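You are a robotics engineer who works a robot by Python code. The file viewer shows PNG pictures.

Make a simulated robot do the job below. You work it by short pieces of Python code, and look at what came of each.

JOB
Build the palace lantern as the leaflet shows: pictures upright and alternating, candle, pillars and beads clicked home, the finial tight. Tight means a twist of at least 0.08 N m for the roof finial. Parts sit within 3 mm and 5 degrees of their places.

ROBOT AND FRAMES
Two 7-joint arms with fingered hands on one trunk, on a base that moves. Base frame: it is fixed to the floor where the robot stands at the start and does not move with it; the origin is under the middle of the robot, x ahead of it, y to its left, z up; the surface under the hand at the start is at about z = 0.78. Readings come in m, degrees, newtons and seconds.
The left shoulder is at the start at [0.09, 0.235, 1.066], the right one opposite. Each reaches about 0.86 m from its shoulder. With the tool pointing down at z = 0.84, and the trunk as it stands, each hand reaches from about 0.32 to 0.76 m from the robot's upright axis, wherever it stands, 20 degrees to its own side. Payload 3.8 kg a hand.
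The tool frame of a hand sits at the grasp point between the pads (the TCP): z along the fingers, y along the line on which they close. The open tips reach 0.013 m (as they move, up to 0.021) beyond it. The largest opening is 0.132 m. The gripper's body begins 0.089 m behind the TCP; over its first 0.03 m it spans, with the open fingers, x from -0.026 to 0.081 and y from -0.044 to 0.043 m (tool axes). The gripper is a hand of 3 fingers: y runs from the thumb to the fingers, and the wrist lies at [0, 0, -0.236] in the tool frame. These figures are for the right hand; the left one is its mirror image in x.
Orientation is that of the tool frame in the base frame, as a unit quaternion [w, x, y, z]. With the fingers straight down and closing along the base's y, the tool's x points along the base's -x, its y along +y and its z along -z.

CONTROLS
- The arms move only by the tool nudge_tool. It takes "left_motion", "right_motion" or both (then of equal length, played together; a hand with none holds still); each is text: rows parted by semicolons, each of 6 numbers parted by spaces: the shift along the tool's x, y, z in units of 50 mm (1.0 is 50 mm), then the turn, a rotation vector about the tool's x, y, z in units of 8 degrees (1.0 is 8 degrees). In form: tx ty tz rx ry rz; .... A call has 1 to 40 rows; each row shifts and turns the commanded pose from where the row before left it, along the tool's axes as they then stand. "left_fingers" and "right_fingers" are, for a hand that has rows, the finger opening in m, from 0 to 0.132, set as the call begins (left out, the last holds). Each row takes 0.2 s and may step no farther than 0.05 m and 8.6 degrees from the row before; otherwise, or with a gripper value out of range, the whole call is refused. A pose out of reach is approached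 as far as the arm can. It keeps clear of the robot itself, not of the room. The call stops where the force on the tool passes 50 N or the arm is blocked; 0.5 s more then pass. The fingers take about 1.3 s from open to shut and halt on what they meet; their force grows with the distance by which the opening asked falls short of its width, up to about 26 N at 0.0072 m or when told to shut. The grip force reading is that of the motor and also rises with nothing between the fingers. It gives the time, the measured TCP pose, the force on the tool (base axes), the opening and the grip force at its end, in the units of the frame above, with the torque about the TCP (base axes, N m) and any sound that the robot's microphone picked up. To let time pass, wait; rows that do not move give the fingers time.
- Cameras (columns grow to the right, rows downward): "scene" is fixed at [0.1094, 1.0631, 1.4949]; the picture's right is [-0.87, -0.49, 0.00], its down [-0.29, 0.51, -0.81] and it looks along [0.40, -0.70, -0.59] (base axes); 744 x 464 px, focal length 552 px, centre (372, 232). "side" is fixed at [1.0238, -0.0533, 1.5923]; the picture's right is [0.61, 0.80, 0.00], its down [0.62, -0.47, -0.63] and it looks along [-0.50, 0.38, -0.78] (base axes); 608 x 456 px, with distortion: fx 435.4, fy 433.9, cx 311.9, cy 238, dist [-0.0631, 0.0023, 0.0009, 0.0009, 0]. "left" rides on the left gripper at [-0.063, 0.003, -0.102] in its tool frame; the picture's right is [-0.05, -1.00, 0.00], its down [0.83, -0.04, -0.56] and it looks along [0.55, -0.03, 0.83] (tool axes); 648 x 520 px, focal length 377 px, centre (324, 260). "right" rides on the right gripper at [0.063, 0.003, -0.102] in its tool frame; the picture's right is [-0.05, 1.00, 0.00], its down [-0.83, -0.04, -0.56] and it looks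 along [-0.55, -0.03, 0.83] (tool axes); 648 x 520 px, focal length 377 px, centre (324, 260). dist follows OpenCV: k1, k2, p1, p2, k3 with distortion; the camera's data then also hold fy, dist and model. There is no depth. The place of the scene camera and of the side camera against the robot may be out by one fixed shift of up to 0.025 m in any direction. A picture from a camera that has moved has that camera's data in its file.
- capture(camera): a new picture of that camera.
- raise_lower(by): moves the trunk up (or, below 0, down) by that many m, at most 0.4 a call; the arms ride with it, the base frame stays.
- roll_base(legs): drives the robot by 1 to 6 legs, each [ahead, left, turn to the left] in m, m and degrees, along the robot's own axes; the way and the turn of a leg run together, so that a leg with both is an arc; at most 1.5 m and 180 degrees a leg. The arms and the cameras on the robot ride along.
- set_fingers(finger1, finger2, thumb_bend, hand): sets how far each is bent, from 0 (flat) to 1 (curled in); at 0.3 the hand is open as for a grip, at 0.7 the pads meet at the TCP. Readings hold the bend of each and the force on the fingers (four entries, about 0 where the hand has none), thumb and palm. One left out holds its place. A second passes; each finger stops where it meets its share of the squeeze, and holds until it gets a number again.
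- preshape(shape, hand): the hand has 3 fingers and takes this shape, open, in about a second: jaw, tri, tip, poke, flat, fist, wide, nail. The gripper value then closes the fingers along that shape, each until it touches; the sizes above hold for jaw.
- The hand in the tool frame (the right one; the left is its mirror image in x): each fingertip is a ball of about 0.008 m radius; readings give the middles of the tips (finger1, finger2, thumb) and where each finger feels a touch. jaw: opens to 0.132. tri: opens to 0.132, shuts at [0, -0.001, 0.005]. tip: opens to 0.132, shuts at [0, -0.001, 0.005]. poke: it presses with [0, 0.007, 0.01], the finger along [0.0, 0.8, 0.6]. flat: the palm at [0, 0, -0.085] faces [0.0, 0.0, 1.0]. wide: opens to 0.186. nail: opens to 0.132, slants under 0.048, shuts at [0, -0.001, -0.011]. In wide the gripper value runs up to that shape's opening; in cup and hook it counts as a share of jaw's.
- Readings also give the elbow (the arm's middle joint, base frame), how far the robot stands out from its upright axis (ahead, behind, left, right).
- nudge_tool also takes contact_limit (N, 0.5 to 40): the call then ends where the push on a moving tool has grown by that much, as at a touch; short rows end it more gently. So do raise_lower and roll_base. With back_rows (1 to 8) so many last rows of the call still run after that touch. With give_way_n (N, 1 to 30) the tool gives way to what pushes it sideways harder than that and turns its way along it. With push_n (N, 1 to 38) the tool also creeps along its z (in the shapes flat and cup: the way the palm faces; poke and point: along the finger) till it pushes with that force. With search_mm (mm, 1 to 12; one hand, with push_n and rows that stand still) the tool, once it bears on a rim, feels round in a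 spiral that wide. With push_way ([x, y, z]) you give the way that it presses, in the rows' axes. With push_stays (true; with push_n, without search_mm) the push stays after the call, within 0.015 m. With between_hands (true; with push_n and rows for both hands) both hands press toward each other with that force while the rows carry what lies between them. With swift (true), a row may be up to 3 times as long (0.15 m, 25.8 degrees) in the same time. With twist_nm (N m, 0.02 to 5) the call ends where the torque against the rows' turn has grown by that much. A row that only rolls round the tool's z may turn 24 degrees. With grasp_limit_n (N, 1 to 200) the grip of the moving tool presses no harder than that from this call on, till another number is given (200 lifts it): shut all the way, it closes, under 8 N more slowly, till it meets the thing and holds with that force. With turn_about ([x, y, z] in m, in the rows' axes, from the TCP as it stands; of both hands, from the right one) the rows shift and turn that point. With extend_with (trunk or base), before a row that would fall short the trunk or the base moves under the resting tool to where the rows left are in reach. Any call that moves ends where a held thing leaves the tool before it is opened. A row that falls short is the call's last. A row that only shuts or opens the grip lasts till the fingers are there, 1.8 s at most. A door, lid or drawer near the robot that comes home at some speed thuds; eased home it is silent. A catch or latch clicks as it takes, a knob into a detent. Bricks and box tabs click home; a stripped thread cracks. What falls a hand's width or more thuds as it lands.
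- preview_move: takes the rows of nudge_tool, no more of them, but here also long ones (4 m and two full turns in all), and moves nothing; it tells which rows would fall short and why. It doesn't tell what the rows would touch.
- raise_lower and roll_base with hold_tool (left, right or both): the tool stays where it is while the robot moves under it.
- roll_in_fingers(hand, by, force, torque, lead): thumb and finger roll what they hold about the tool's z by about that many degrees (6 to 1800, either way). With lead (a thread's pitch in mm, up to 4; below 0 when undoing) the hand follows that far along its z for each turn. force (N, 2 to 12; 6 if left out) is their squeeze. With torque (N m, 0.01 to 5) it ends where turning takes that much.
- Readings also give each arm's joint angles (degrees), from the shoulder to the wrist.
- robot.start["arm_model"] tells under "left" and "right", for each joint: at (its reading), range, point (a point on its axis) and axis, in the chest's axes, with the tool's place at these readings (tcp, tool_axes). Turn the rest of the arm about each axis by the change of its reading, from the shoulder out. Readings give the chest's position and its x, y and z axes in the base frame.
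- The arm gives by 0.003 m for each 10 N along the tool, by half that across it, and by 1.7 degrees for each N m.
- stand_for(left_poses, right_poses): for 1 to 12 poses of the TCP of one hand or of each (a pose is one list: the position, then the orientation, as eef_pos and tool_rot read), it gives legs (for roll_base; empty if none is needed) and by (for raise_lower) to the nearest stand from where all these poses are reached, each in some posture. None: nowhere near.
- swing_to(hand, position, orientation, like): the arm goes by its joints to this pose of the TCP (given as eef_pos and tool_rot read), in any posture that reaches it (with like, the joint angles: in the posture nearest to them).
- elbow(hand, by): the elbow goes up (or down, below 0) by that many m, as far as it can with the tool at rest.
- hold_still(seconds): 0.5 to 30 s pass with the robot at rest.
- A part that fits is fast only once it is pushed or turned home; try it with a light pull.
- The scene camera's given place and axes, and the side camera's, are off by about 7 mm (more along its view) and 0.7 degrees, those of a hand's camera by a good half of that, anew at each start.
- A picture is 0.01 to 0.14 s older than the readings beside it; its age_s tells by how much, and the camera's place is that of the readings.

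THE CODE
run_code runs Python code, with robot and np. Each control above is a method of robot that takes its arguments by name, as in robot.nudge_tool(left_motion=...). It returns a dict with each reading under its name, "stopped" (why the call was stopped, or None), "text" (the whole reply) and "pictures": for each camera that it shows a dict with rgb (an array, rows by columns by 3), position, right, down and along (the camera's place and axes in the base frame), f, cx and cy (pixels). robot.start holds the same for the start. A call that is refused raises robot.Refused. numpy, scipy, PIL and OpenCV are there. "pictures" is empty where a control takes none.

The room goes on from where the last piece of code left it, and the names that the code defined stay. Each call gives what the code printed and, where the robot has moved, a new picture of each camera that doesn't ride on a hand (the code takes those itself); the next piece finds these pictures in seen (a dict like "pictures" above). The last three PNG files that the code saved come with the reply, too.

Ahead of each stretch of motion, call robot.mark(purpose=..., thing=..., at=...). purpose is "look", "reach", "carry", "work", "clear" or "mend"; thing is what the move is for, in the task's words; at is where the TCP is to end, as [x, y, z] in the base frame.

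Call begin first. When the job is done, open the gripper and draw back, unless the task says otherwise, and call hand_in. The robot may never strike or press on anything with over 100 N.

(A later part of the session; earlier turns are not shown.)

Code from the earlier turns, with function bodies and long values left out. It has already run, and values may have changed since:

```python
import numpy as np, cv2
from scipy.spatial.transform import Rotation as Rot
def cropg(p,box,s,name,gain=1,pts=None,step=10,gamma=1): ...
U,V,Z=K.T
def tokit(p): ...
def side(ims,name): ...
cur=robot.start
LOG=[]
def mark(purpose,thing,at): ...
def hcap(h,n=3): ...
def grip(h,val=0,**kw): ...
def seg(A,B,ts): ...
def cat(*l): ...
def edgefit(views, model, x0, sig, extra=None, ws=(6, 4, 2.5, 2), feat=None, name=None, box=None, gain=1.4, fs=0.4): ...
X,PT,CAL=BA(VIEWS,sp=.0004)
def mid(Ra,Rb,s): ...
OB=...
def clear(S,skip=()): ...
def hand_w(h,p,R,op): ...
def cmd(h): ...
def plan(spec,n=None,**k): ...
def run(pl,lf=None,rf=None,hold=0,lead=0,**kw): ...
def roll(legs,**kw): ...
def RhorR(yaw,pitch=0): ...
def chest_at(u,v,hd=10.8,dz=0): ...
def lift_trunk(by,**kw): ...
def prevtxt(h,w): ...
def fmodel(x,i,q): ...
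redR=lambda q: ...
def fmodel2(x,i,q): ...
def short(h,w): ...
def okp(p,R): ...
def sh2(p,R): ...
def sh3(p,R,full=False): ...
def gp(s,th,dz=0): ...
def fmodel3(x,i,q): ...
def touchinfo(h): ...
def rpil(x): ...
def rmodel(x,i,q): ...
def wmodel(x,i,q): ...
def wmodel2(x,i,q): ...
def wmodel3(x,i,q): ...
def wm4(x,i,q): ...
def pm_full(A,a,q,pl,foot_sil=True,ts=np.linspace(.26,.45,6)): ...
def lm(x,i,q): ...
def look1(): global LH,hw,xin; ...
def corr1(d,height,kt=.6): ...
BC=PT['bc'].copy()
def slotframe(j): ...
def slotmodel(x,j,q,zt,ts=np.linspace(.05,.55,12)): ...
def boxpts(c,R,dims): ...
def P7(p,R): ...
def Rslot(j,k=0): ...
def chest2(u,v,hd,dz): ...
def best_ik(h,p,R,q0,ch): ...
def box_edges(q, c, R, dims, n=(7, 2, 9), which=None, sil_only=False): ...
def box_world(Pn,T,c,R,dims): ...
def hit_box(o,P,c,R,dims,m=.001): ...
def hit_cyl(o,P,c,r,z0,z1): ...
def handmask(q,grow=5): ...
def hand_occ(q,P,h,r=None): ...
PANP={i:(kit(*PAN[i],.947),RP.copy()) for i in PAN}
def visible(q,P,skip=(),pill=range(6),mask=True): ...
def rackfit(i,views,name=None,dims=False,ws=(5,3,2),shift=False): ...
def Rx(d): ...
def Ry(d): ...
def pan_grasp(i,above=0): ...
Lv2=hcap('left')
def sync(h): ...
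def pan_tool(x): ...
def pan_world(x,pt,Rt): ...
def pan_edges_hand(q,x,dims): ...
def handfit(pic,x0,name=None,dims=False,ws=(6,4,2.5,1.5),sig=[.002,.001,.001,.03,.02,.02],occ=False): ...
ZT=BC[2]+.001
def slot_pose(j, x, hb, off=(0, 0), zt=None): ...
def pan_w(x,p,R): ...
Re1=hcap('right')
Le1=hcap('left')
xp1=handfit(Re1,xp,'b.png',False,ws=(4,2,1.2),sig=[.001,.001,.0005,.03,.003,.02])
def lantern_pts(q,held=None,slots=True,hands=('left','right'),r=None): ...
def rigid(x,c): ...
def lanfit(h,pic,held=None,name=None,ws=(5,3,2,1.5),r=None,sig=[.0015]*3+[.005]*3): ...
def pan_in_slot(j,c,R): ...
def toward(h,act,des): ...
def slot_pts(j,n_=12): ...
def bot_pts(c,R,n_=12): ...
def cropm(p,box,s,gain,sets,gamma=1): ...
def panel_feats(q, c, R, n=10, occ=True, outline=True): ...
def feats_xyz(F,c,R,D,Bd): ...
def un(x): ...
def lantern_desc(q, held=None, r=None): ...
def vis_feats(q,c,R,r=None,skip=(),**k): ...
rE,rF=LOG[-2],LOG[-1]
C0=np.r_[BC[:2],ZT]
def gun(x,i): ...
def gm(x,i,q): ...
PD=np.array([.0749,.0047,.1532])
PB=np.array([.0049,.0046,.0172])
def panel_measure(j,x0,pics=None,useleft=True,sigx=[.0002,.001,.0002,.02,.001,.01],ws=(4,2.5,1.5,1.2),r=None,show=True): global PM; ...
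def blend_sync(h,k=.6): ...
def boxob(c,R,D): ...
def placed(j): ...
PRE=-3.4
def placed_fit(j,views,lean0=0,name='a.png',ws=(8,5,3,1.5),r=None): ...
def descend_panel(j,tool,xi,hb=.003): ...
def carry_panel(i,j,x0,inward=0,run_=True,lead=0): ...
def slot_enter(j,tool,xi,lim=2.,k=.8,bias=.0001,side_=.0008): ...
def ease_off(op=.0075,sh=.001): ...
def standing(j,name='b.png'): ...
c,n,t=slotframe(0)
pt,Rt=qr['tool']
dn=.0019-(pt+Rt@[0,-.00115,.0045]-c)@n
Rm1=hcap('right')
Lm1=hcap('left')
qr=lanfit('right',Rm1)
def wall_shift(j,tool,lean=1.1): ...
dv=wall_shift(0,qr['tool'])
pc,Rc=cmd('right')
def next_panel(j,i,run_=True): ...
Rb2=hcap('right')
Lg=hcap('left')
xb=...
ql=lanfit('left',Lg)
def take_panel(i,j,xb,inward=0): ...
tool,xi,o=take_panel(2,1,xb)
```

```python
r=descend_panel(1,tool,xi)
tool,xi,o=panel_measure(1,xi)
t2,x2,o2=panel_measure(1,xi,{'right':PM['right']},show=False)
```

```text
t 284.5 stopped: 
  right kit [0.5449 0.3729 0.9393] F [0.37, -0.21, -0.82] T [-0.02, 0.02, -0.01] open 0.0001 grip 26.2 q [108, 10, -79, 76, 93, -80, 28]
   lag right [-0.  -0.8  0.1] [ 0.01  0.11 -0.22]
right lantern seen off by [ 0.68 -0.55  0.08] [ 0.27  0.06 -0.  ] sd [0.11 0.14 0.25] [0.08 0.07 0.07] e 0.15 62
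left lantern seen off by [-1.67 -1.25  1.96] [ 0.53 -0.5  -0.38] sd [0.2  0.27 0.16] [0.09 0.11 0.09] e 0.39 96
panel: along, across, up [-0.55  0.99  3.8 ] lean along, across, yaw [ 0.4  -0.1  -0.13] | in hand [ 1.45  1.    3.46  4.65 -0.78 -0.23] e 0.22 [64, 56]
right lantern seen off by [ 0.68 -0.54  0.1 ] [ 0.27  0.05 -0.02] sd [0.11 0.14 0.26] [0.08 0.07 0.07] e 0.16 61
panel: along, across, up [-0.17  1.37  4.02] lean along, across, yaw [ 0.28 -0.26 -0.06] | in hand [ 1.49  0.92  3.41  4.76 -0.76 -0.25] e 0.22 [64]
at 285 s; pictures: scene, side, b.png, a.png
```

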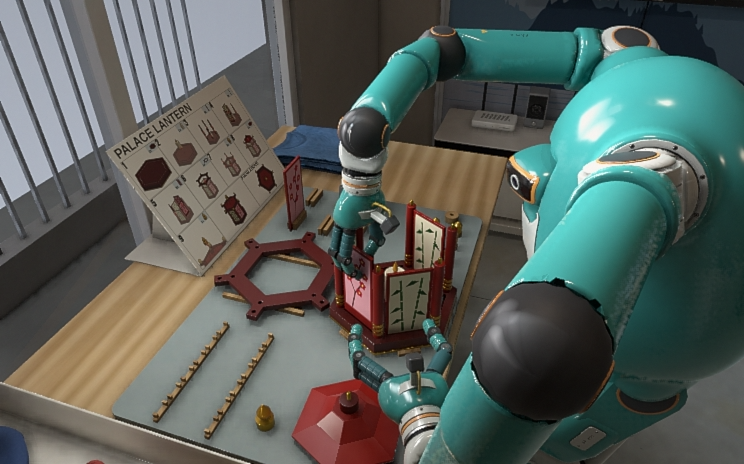

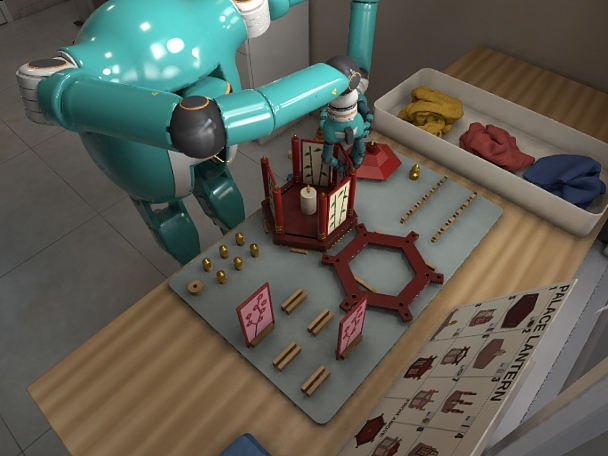

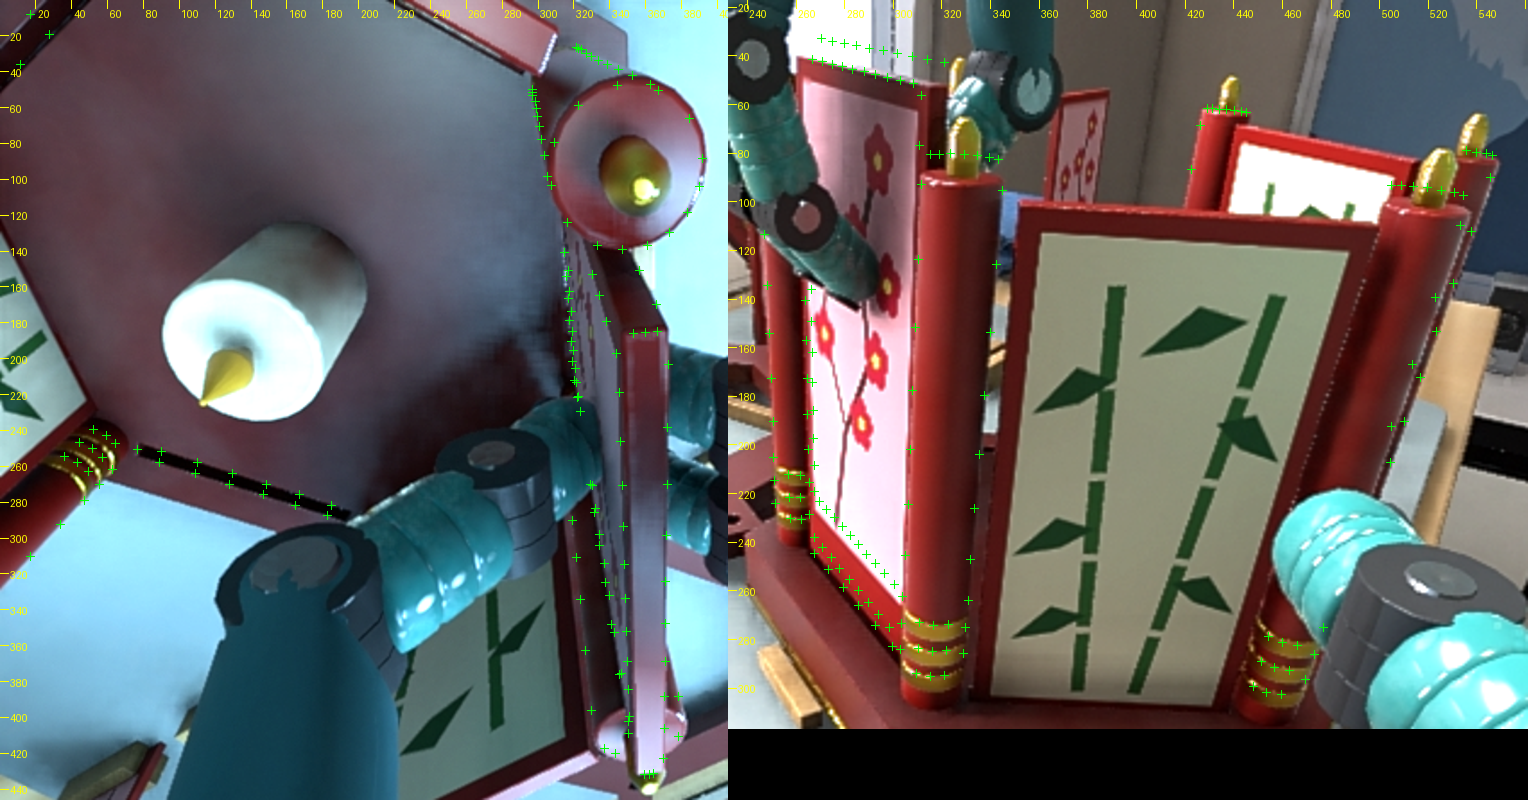

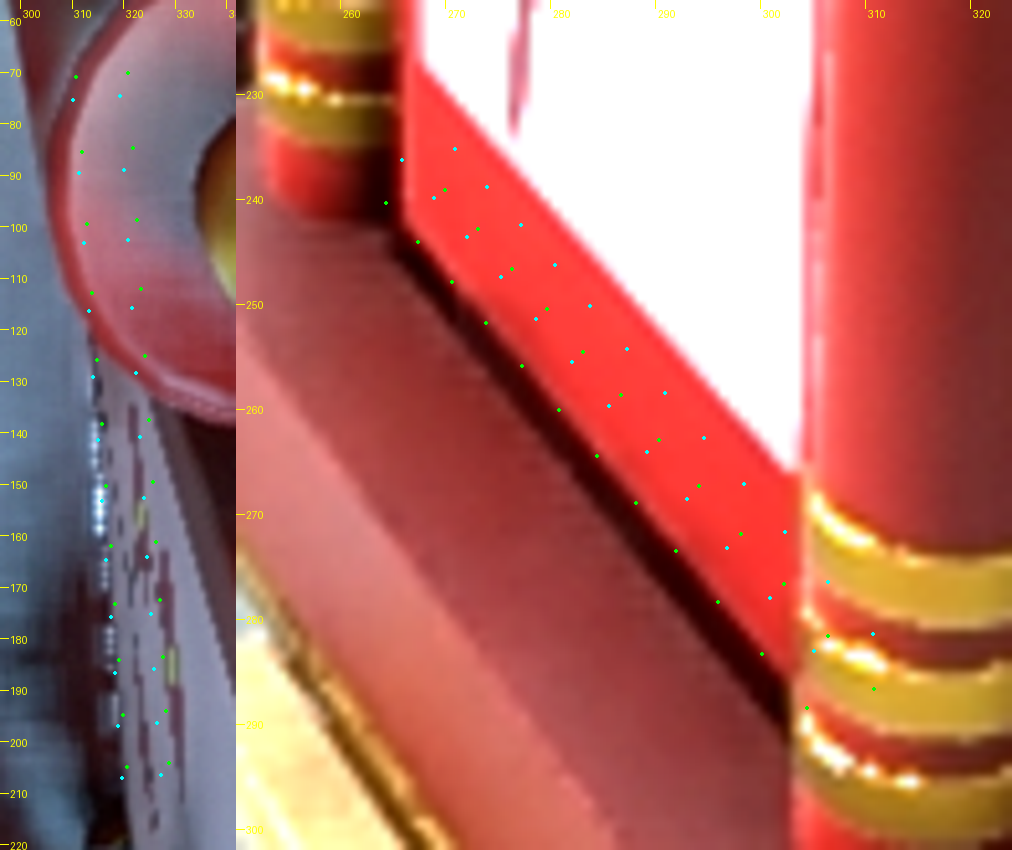

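```python
qgood=lanfit('left',Lv2,r=[L for L in LOG if L['time_s']==223.1][0]) if False else None
import copy
_P=PANP; PANP={}
qgood=lanfit('left',Le1,r=rE); qg2=lanfit('right',Re1,pan_world(xp1,*Re1['tool']),r=rE)
def rim_pts(q,Ro,z=None,r=None):
    L=[]
    for j in range(6):
        c,n,t=slotframe(j); c=np.r_[BC[:2],ZT if z is None else z]+n*Ro; hl=Ro*np.tan(np.pi/6)
        P,T=seg(c-t*hl,c+t*hl,np.linspace(.08,.92,8)); L.append((P,T))
    return cat(*L)
VV=[qgood,qg2]; OK=[]
for q in VV:
    P,T=rim_pts(q,.104); ok=visible(q,P,mask=False)&~hand_occ(q,P,'left',rE)&~hand_occ(q,P,'right',rE)&~hit_box(q['position'],P,*pan_world(xp1,*qg2['tool']),PD); OK.append(ok)
x,sd_,e=edgefit(VV,lambda x,i,q:[a[OK[i]] for a in rim_pts(q,x[0])],[.104],[.005],ws=(8,4,2),name='c.png',gain=1.8); print(x,sd_,e); RO=x[0]
PANP=_P
```

```text
left lantern seen off by [-2.36  0.72 -1.34] [ 0.22 -0.04  0.32] sd [0.14 0.18 0.12] [0.06 0.05 0.05] e 0.23 193
right lantern seen off by [ 2.12 -0.06  1.65] [ 0.11 -0.38 -0.08] sd [0.14 0.11 0.3 ] [0.07 0.08 0.07] e 0.36 180
[0.105] [0.0001] 0.26609434829858847
at 285 s; pictures: c.png
```

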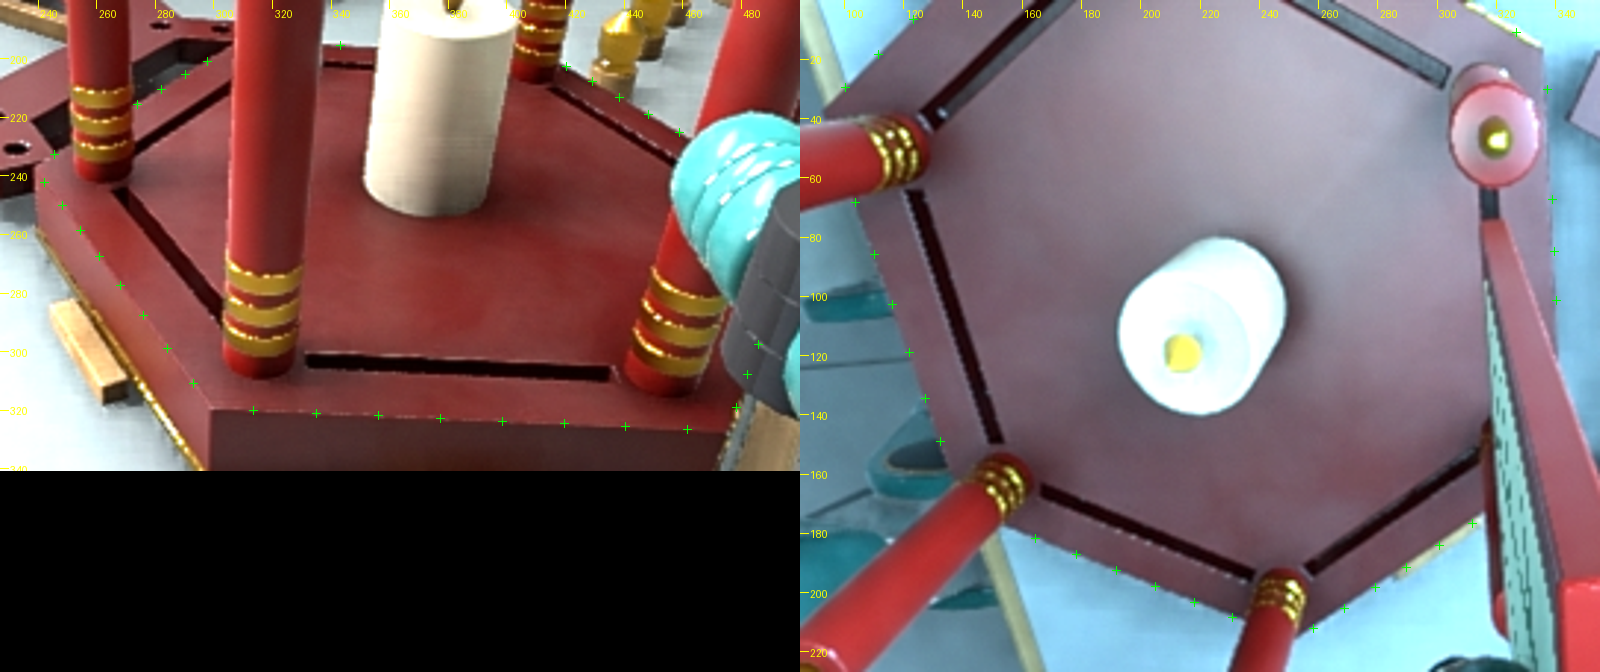

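```python
_ld=lantern_desc
def lantern_desc(q,held=None,r=None):
    P0,T,G=_ld(q,held,r); P,T2=rim_pts(q,RO); ok=visible(q,P,mask=False)
    if held is not None: ok&=~hit_box(q['position'],P,*held,PD,.0015)
    for h in ('left','right'): ok&=~hand_occ(q,P,h,r)
    return np.r_[P0,P[ok]],np.r_[T,T2[ok]],np.r_[G,np.zeros((ok.sum(),4,3))]
def moved(q,R,t):
    q2=dict(q); q2['position']=R.T@(q['position']-t)
    for k in ('right','down','along'): q2[k]=R.T@q[k]
    q2['tool']=(R.T@(q['tool'][0]-t),R.T@q['tool'][1]); return q2
LEFTFIX=qgood
def lanfit(h,pic,held=None,name=None,ws=(5,3,2,1.5),r=None,sig=[.0015]*3+[.005]*3,q0=None):
    q=CAL(h,pic) if q0 is None else q0
    if h=='left' and LEFTFIX is not None:
        q=dict(LEFTFIX); q['rgb']=pic['rgb']; q.pop('hm',None); ws=(2,1.5); sig=[.0003]*3+[.001]*3
    P,T,G=lantern_desc(q,held,r); P=P-G[:,1]*.0001
    def m(x,i,q): R,t=rigid(x,C0); return P@R.T+t,T@R.T
    x,sd_,e=edgefit([q],m,np.zeros(6),sig,ws=ws,name=name,gain=1.5)
    print(h,'lantern seen off by',(tokit(x[:3])*1e3).round(2),np.degrees(tokit(x[3:])).round(2),'sd',(sd_[:3]*1e3).round(2),np.degrees(sd_[3:]).round(2),'e',round(e,2),len(P))
    return moved(q,*rigid(x,C0))
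pics=dict(PM)
t2,x2,o2=panel_measure(1,xi,{'right':pics['right']},show=False)
tool,xi,o=panel_measure(1,xi,pics,ws=(3,2,1.5,1.2))
```

```text
right lantern seen off by [ 0.52 -0.16  0.63] [0.24 0.11 0.02] sd [0.13 0.16 0.21] [0.08 0.09 0.06] e 0.2 77
panel: along, across, up [-0.4   1.61  3.76] lean along, across, yaw [ 0.27 -0.18 -0.01] | in hand [ 1.49  0.92  3.41  4.77 -0.76 -0.25] e 0.22 [64]
right lantern seen off by [ 0.52 -0.16  0.63] [0.24 0.11 0.02] sd [0.13 0.16 0.21] [0.08 0.09 0.06] e 0.2 77
panel: along, across, up [-0.02  1.35  4.66] lean along, across, yaw [ 0.22 -0.03  0.03] | in hand [ 1.49  0.92  3.41  4.77 -0.76 -0.25] e 0.22 [64]
at 285 s; pictures: b.png, a.png
```

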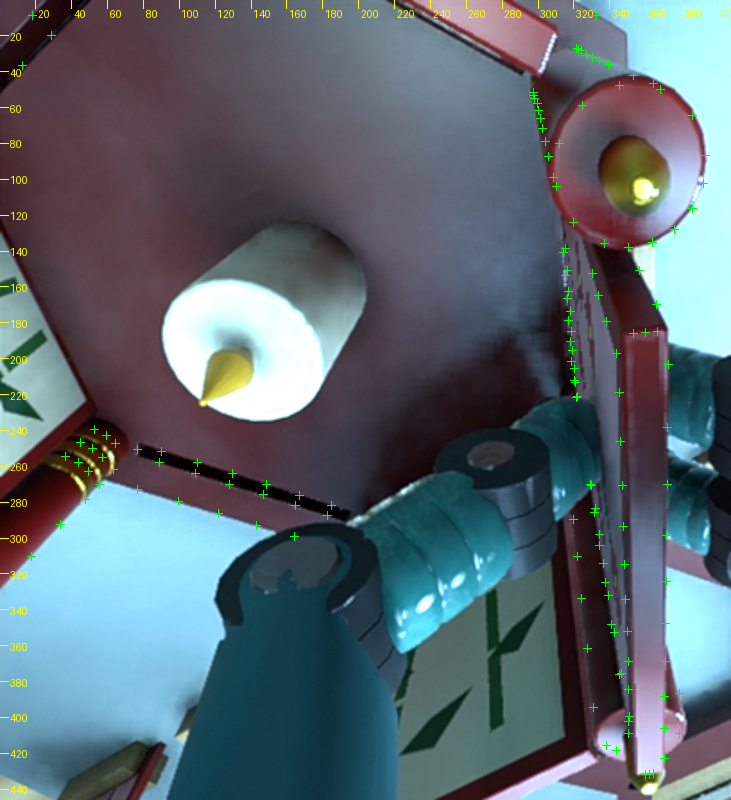

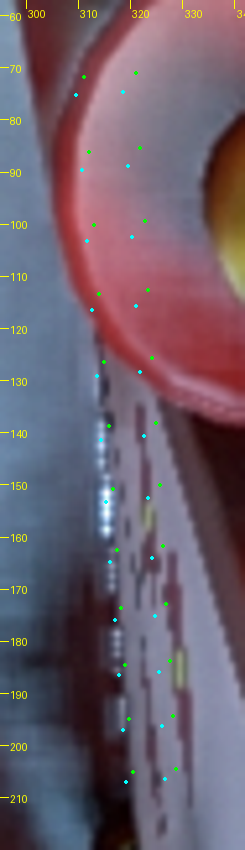

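```python
tool,xi,o=panel_measure(1,xi,ws=(3,2,1.5,1.2))
```

```text
right lantern seen off by [ 0.54 -0.12  0.66] [0.25 0.09 0.01] sd [0.13 0.16 0.2 ] [0.08 0.09 0.06] e 0.22 77
left lantern seen off by [-0.08 -0.09  0.14] [-0.03 -0.06  0.01] sd [0.15 0.17 0.14] [0.07 0.07 0.06] e 0.21 120
panel: along, across, up [-0.56  1.25  3.06] lean along, across, yaw [ 0.35 -0.24 -0.02] | in hand [ 1.4   1.    3.54  4.64 -0.78 -0.26] e 0.21 [64, 55]
at 285 s; pictures: b.png, a.png
```

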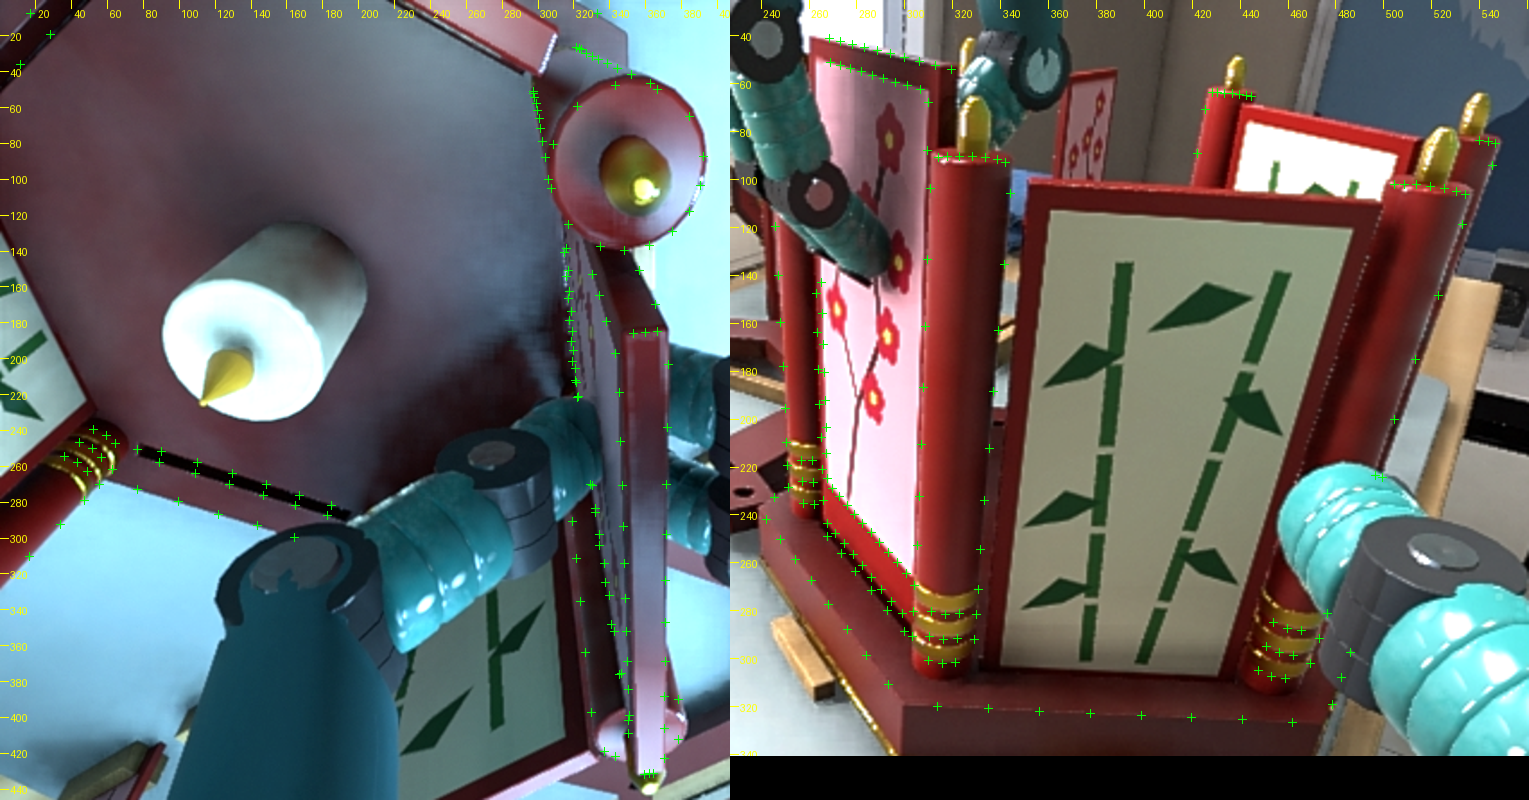

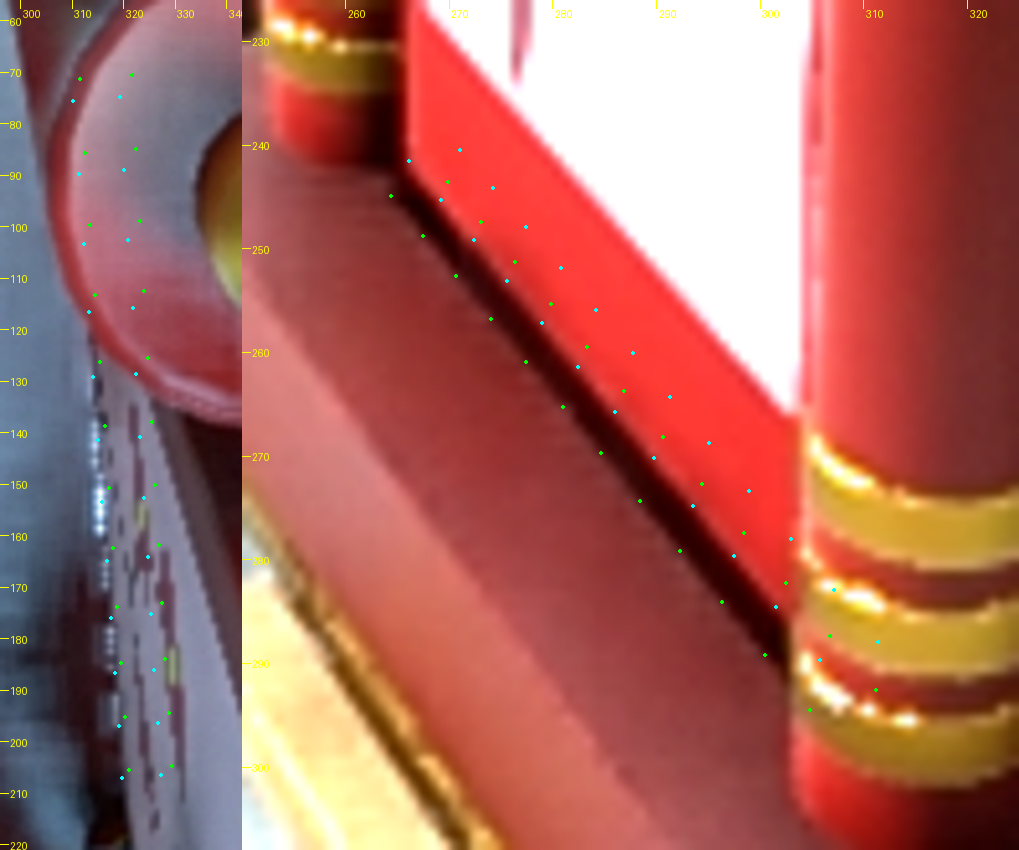

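```python
def finish_panel(j,tool,xi,useleft=True,**k):
    hh=slot_enter(j,tool,xi,**k)
    tool,xi,o=panel_measure(j,xi,useleft=useleft,show=hh>=-.013,ws=(3,2,1.5,1.2))
    if hh<-.013:
        dv=wall_shift(j,tool,1.0); print('shift',(tokit(dv)*1e3).round(1)); assert np.linalg.norm(dv)<.0055
        pc,Rc=cmd('right'); mark('clear','panel',pc+dv)
        r=run({'right':[(pc+dv*s,Rc) for s in (.25,.55,.85,1)]},rf=.0075,hold=1); touchinfo('right')
    return tool,xi,o,hh
tool,xi,o,hh=finish_panel(1,tool,xi,k=.85,bias=.0001)
```

```text
t 286.6 stopped: 
  right kit [0.5453 0.3756 0.9206] F [-0.5, 0.0, 1.8] T [-0.04, 0.02, -0.02] open 0.0001 grip 25.9 q [107, 9, -80, 75, 92, -79, 28]
   lag right [-0.4  0.8  1.5] [ 0.12  0.16 -0.11]
commanded foot height -17.0
right lantern seen off by [-0.68  1.6   1.94] [0.59 0.15 0.22] sd [0.16 0.09 0.14] [0.04 0.07 0.06] e 0.29 79
left lantern seen off by [-0.06 -0.    0.03] [ 0.03 -0.02  0.  ] sd [0.14 0.19 0.11] [0.07 0.05 0.06] e 0.22 116
panel: along, across, up [ -0.05   0.73 -15.75] lean along, across, yaw [-0.2  -0.79 -0.06] | in hand [ 1.66  1.01  3.16  5.3  -0.74 -0.34] e 0.21 [53, 68]
shift [2.  3.5 0. ]
t 287.7 stopped: 
  right kit [0.5472 0.3762 0.9195] F [0.0, 0.0, 0.7] T [0.01, 0.0, 0.0] open 0.0055 grip 0.1 q [107, 9, -80, 74, 92, -79, 28]
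   lag right [-0.6 -2.1  0.4] [ 0.12  0.16 -0.11]
right open 0.0055 forces [0.0, 0.2, 0.0, 0.0, 0.0, 0.1] 
 tips [[12.1, 11.8, 5.7], [-12.1, 12.7, 5.5], [0.5, -12.2, 3.5]] 
 touch []
at 288 s; pictures: scene, side
```

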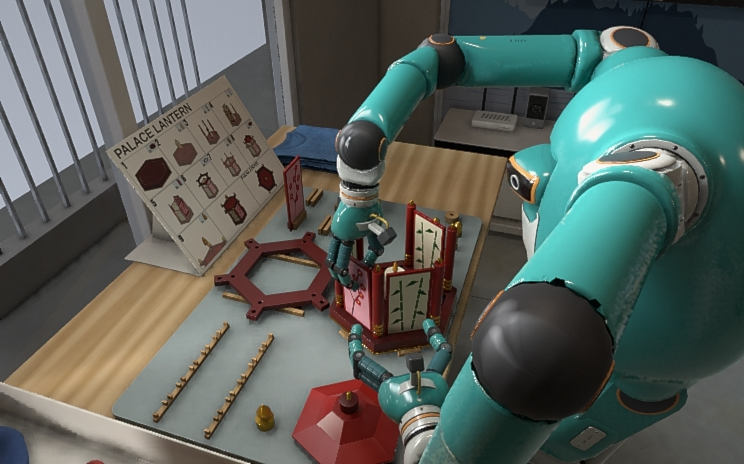

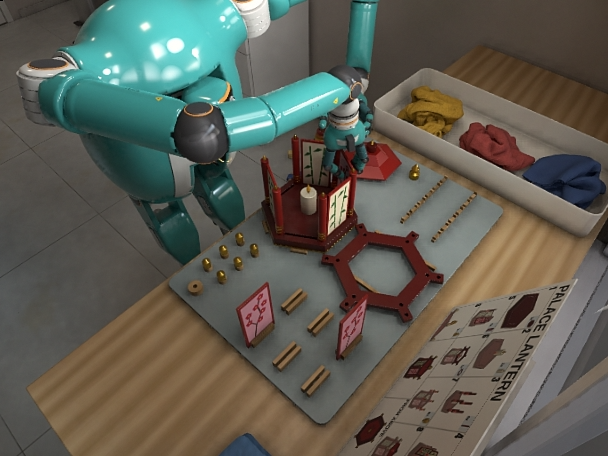

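```python
def placed_fit(j,views,lean0=0,name='a.png',ws=(8,5,3,1.5),r=None,sfoot=.0001):
    c,n,t=slotframe(j); t=t if t@V>0 else -t; R0=np.c_[t,np.cross(Z,t),Z]; b0=np.r_[c[:2],ZT-.0155]; sg=np.sign(R0[:,1]@n)
    def un(x):
        R=R0@Rot.from_rotvec([-sg*x[3],x[4],x[5]]).as_matrix(); piv=b0+Z*.0155+R0@x[:3]; return piv+R[:,2]*(PD[2]-.0155),R
    x0=np.r_[0,0,0,np.radians(lean0),0,0]; FF=[]
    for q in views:
        F=vis_feats(q,*un(x0),r,skip=(('s',j),)); P=feats_xyz(F,*un(x0),PD,PB)[0] if F else np.zeros((0,3)); FF.append([f for f,p in zip(F,P) if p[2]>ZT+.001])
    views=[q for q,F in zip(views,FF) if len(F)>3]; FF=[F for F in FF if len(F)>3]
    x,sd_,e=edgefit(views,lambda x,i,q:feats_xyz(FF[i],*un(x),PD,PB),x0,[.0005,sfoot,.0005,.05,.002,.002],extra=lambda x:np.array([x[1]/.0002,x[5]/.003,x[4]/.003]),ws=ws,name=name,gain=1.6)
    c_,R_=un(x); print(f'slot {j}: lean outward {np.degrees(x[3]):.2f} deg (sd {np.degrees(sd_[3]):.2f}), along {x[0]*1e3:.1f}, depth {15.5-x[2]*1e3:.1f}, top off by {(c_-b0)@n*1e3:.2f}, middle {(c_-R_[:,2]*PD[2]/2-b0)@n*1e3:.2f} mm',round(e,2),[len(F) for F in FF]); return c_,R_
Rr=hcap('right'); Lr=hcap('left'); placed(1); qr=lanfit('right',Rr); ql=lanfit('left',Lr)
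placed_fit(1,[ql],1.5,'b.png',ws=(5,3,1.5)); PANP[('s',1)]=placed_fit(1,[qr,ql],1.5,'c.png',ws=(10,5,3,1.5))
cropg(Rr,(240,100,440,500),2.4,'a.png',1.4)
```

```text
right lantern seen off by [ 0.5  -1.7  -0.62] [-0.08  0.13  0.16] sd [0.12 0.09 0.13] [0.04 0.07 0.05] e 0.16 77
left lantern seen off by [0.07 0.02 0.06] [ 0.02 -0.   -0.09] sd [0.17 0.19 0.12] [0.06 0.06 0.1 ] e 0.28 119
slot 1: lean outward 2.10 deg (sd 0.13), along 0.2, depth 15.2, top off by 5.08, middle 2.27 mm 0.24 [60]
slot 1: lean outward 1.87 deg (sd 0.07), along -0.1, depth 14.7, top off by 4.65, middle 2.15 mm 0.33 [50, 60]
at 288 s; pictures: b.png, c.png, a.png
```

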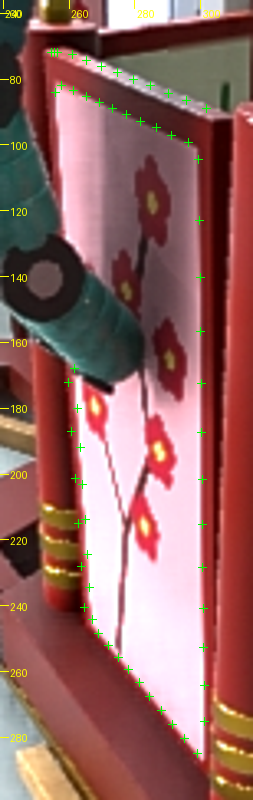

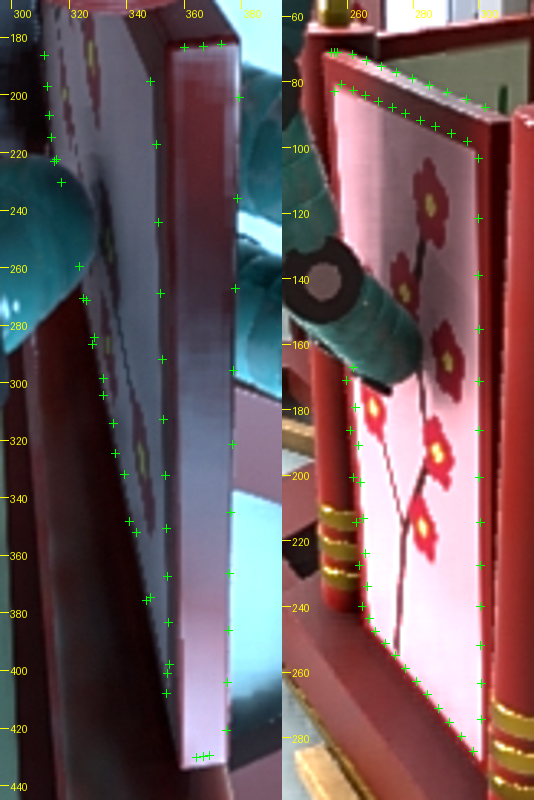

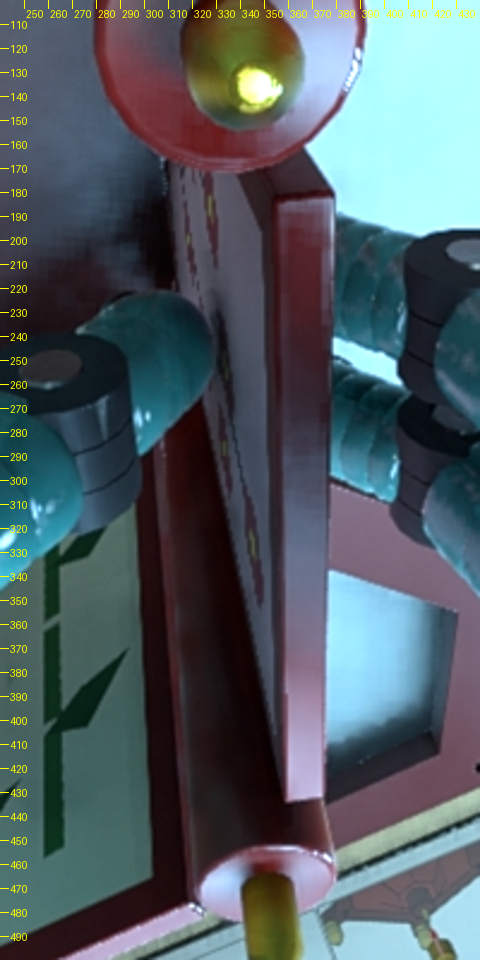

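```python
c,n,t=slotframe(1); pc,Rc=cmd('right'); dv=-n*.0054
r=run({'right':[(pc+dv*s,Rc) for s in (.3,.6,.85,1)]},hold=1)
ql=lanfit('left',hcap('left')); PANP[('s',1)]=placed_fit(1,[ql],-1,'b.png',ws=(5,3,1.5)); OB['S1']=boxob(*PANP[('s',1)],PD)
def over_panel(jfrom,j,off,run_=True):
    blend_sync('right'); pc,Rc=cmd('right'); c,n,t=slotframe(j); t=t if t@V>0 else -t; R=np.c_[t,np.cross(-Z,t),-Z]@Rx(PRE)
    p=np.r_[c[:2],.950]+n*off
    w=[(np.r_[pc[:2],1.0],Rc,.04),(np.r_[((pc+p)/2)[:2],1.008],mid(Rc,R,.5)),(np.r_[p[:2],.995],R),(p,R,.02)]
    nn,tt=prevtxt('right',w); pl=plan({'right':w},blend=.02); cl=min((clear(hand_w('right',*a,.022),(f'S{jfrom}',f'S{j}')) for a in pl['right'])); print(nn,tt,cl)
    if run_:
        assert 'fall short' not in tt and cl[0]>5
        mark('mend','bamboo panel',p); return run(pl,rf=.022,lead=2)
over_panel(1,2,.006,False)
```

```text
t 288.8 stopped: 
  right kit [0.5456 0.3735 0.9186] F [0.0, 0.5, 0.2] T [0.04, -0.01, 0.0] open 0.0062 grip 0.0 q [106, 10, -80, 76, 91, -79, 28]
   lag right [ 0.6 -0.2 -0.5] [ 0.12  0.16 -0.11]
left lantern seen off by [ 0.06 -0.    0.06] [ 0.04 -0.01 -0.06] sd [0.16 0.2  0.11] [0.06 0.05 0.08] e 0.29 117
slot 1: lean outward -0.33 deg (sd 0.15), along -0.0, depth 15.2, top off by -1.43, middle -1.00 mm 0.13 [47]
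20 every row is in reach (19, 'pil1')
at 289 s; pictures: scene, side, b.png
```

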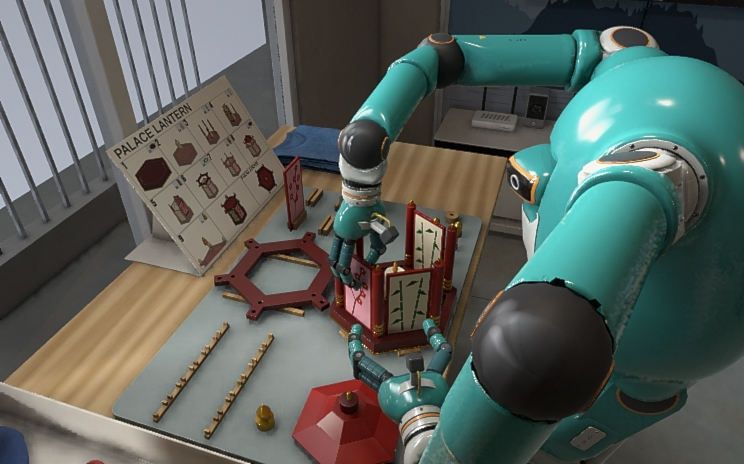

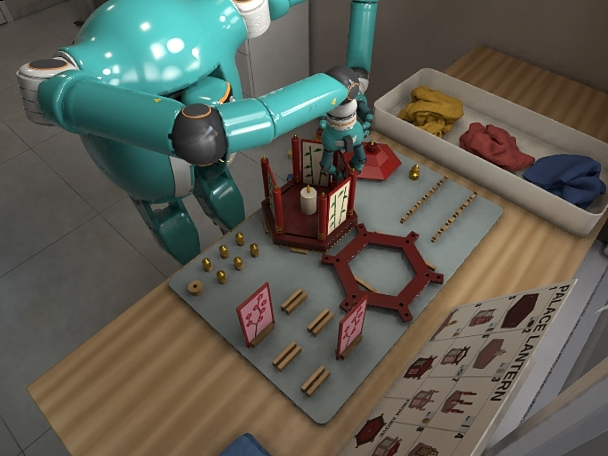

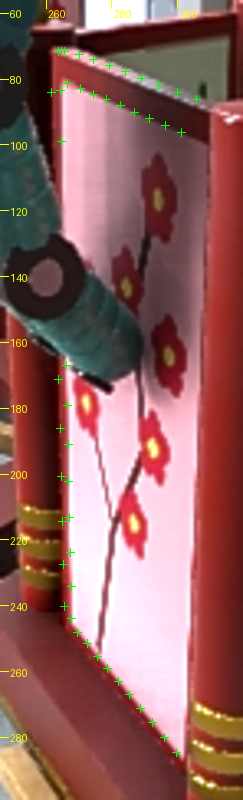

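```python
pc,Rc=cmd('right'); r=run({'right':[(pc-n*.0016*s,Rc) for s in (.5,1)]})
def over_panel(jfrom,j,off,sg=1,run_=True):
    blend_sync('right'); pc,Rc=cmd('right'); c,n,t=slotframe(j); t=t*sg; R=np.c_[t,np.cross(-Z,t),-Z]@Rx(PRE)
    p=np.r_[c[:2],.950]+n*off
    w=[(np.r_[pc[:2],1.0],Rc,.04),(np.r_[((pc+p)/2)[:2],1.008],mid(Rc,R,.5)),(np.r_[p[:2],.995],R),(p,R,.02)]
    nn,tt=prevtxt('right',w); pl=plan({'right':w},blend=.02); cl=min((clear(hand_w('right',*a,.022),(f'S{jfrom}',f'S{j}')) for a in pl['right'])); print(nn,tt,cl)
    if run_:
        assert 'fall short' not in tt and cl[0]>5
        mark('mend','bamboo panel',p); return run(pl,rf=.022,lead=2)
r=over_panel(1,2,.006)
Rm2=hcap('right'); Lm2=hcap('left'); qr=lanfit('right',Rm2,name='b.png'); ql=lanfit('left',Lm2)
PANP[('s',2)]=placed_fit(2,[qr,ql],3.2,'c.png',ws=(8,5,3,1.5)); PANP[('s',1)]=placed_fit(1,[ql],-1,None,ws=(5,3,1.5))
side([cropg(Rm2,(0,0,648,520),1.3,None,1.5,step=50),cropg(Lm2,(220,30,560,330),2.2,None,1.5,step=50)],'a.png')
```

```text
t 289.4 stopped: 
  right kit [0.5443 0.3722 0.919 ] F [-0.1, -0.1, 1.2] T [-0.02, -0.02, 0.02] open 0.0062 grip 0.1 q [106, 10, -80, 76, 91, -79, 28]
   lag right [-0.3  0.   0.2] [ 0.09  0.11 -0.08]
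13 every row is in reach (16, 'pil1')
t 293.2 stopped: 
  right kit [0.454  0.3816 0.9498] F [-0.6, -0.4, 0.6] T [0.0, 0.01, 0.01] open 0.0209 grip 0.1 q [109, 8, -76, 88, 94, -84, -18]
   lag right [-0.6 -0.1 -0.2] [ 0.29 -0.21 -0.3 ]
right lantern seen off by [-0.96  0.43  0.74] [ 0.51  0.22 -0.14] sd [0.12 0.11 0.15] [0.07 0.05 0.06] e 0.33 89
left lantern seen off by [-0.04  0.06  0.19] [-0.01 -0.03 -0.06] sd [0.18 0.2  0.13] [0.07 0.06 0.09] e 0.29 120
slot 2: lean outward 2.71 deg (sd 0.06), along 0.0, depth 15.3, top off by 6.23, middle 2.60 mm 0.29 [58, 69]
slot 1: lean outward 0.12 deg (sd 0.14), along 1.1, depth 14.7, top off by 0.25, middle 0.09 mm 0.13 [55]
at 293 s; pictures: scene, side, b.png, c.png, a.png
```

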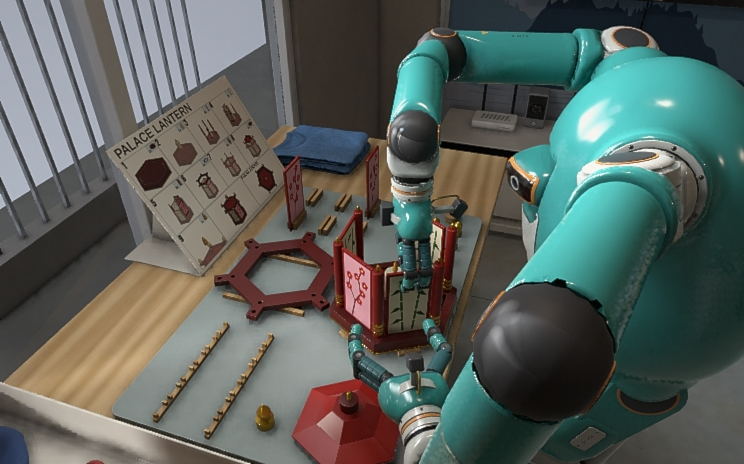

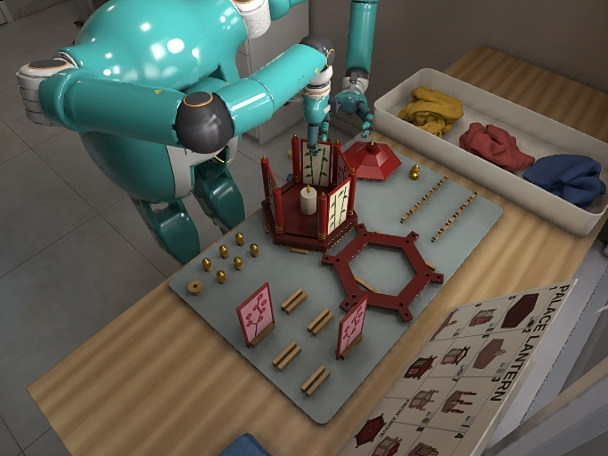

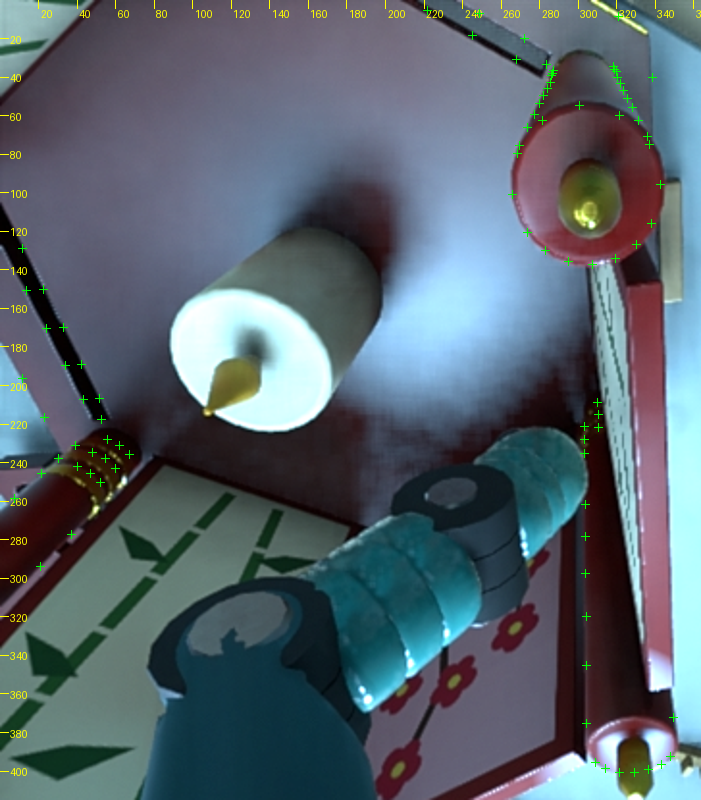

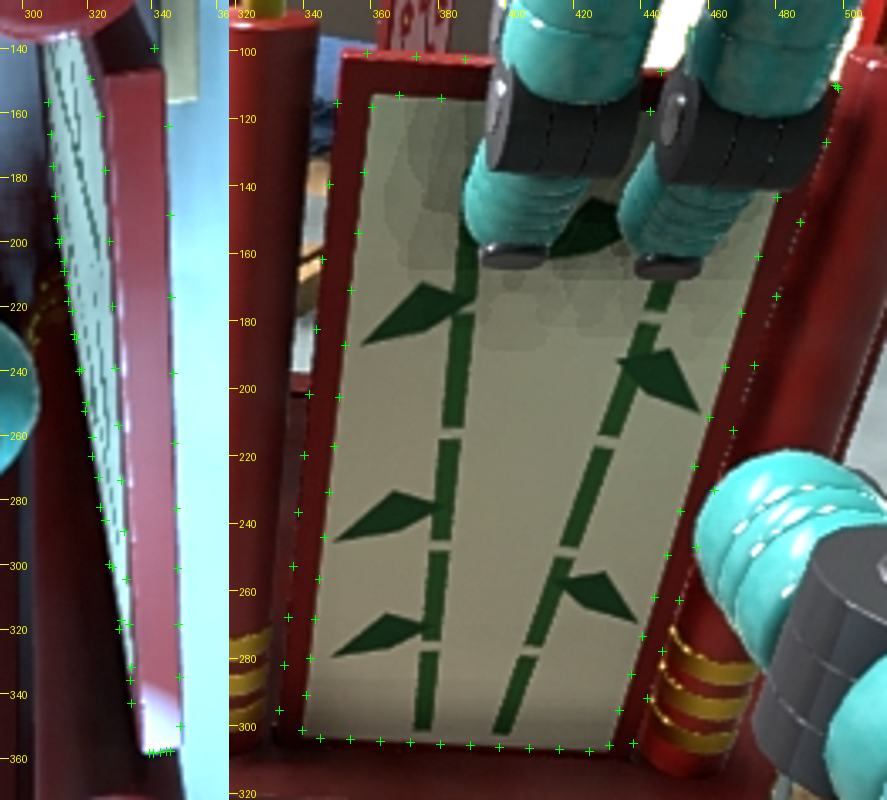

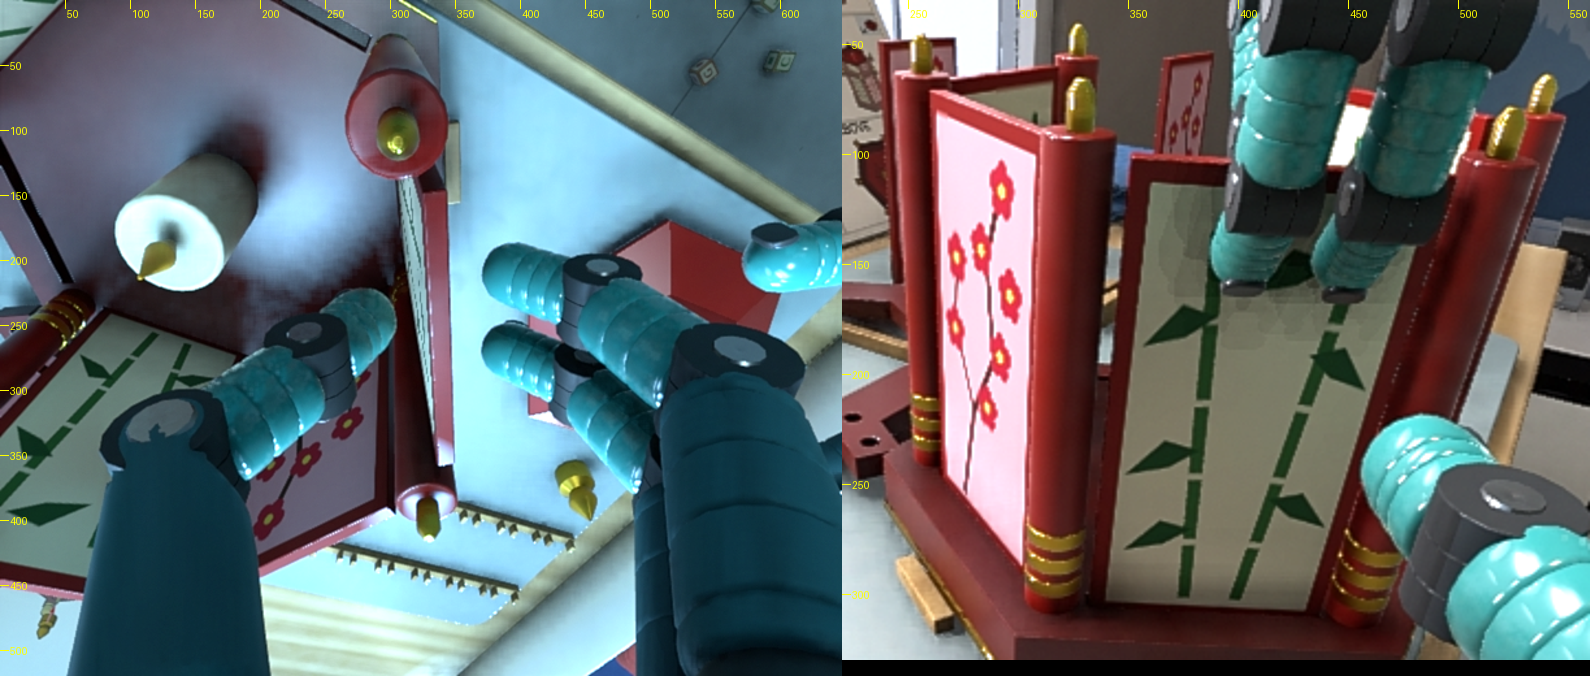

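```python
OB['S1']=boxob(*PANP[('s',1)],PD)
c,n,t=slotframe(2); pt,Rt=qr['tool']; dn=-.0013-(pt+Rt@[0,.0012,.0045]-c)@n; print(dn)
pc,Rc=cmd('right'); mark('mend','bamboo panel',pc+n*dn)
r=run({'right':[(pc+n*dn*s,Rc) for s in (0,.1,.35,.65,.9,1)]},rf=.0075,hold=2)
Rm3=hcap('right'); Lm3=hcap('left'); placed(2); qr=lanfit('right',Rm3); ql=lanfit('left',Lm3)
PANP[('s',2)]=placed_fit(2,[qr,ql],-.3,'a.png',ws=(8,5,3,1.5)); OB['S2']=boxob(*PANP[('s',2)],PD)
next_panel(2,4,False)
```

```text
-0.009276062822494616
t 295.4 stopped: 
  right kit [0.4587 0.3739 0.9495] F [0.24, -0.03, -0.08] T [0.01, 0.0, -0.01] open 0.0082 grip 0.0 q [109, 10, -76, 89, 94, -84, -18]
   lag right [-0.6  0.2 -0.5] [ 0.29 -0.21 -0.3 ]
right lantern seen off by [-0.28  1.14 -0.45] [ 0.3   0.14 -0.21] sd [0.17 0.12 0.17] [0.06 0.08 0.06] e 0.24 94
left lantern seen off by [0.01 0.01 0.19] [-0.01 -0.01 -0.04] sd [0.15 0.19 0.13] [0.07 0.05 0.08] e 0.27 121
slot 2: lean outward -0.08 deg (sd 0.06), along 0.0, depth 15.2, top off by -1.25, middle -1.14 mm 0.25 [58, 68]
20 every row is in reach
least clearance (23, 'pil4')
at 295 s; pictures: scene, side, a.png
```

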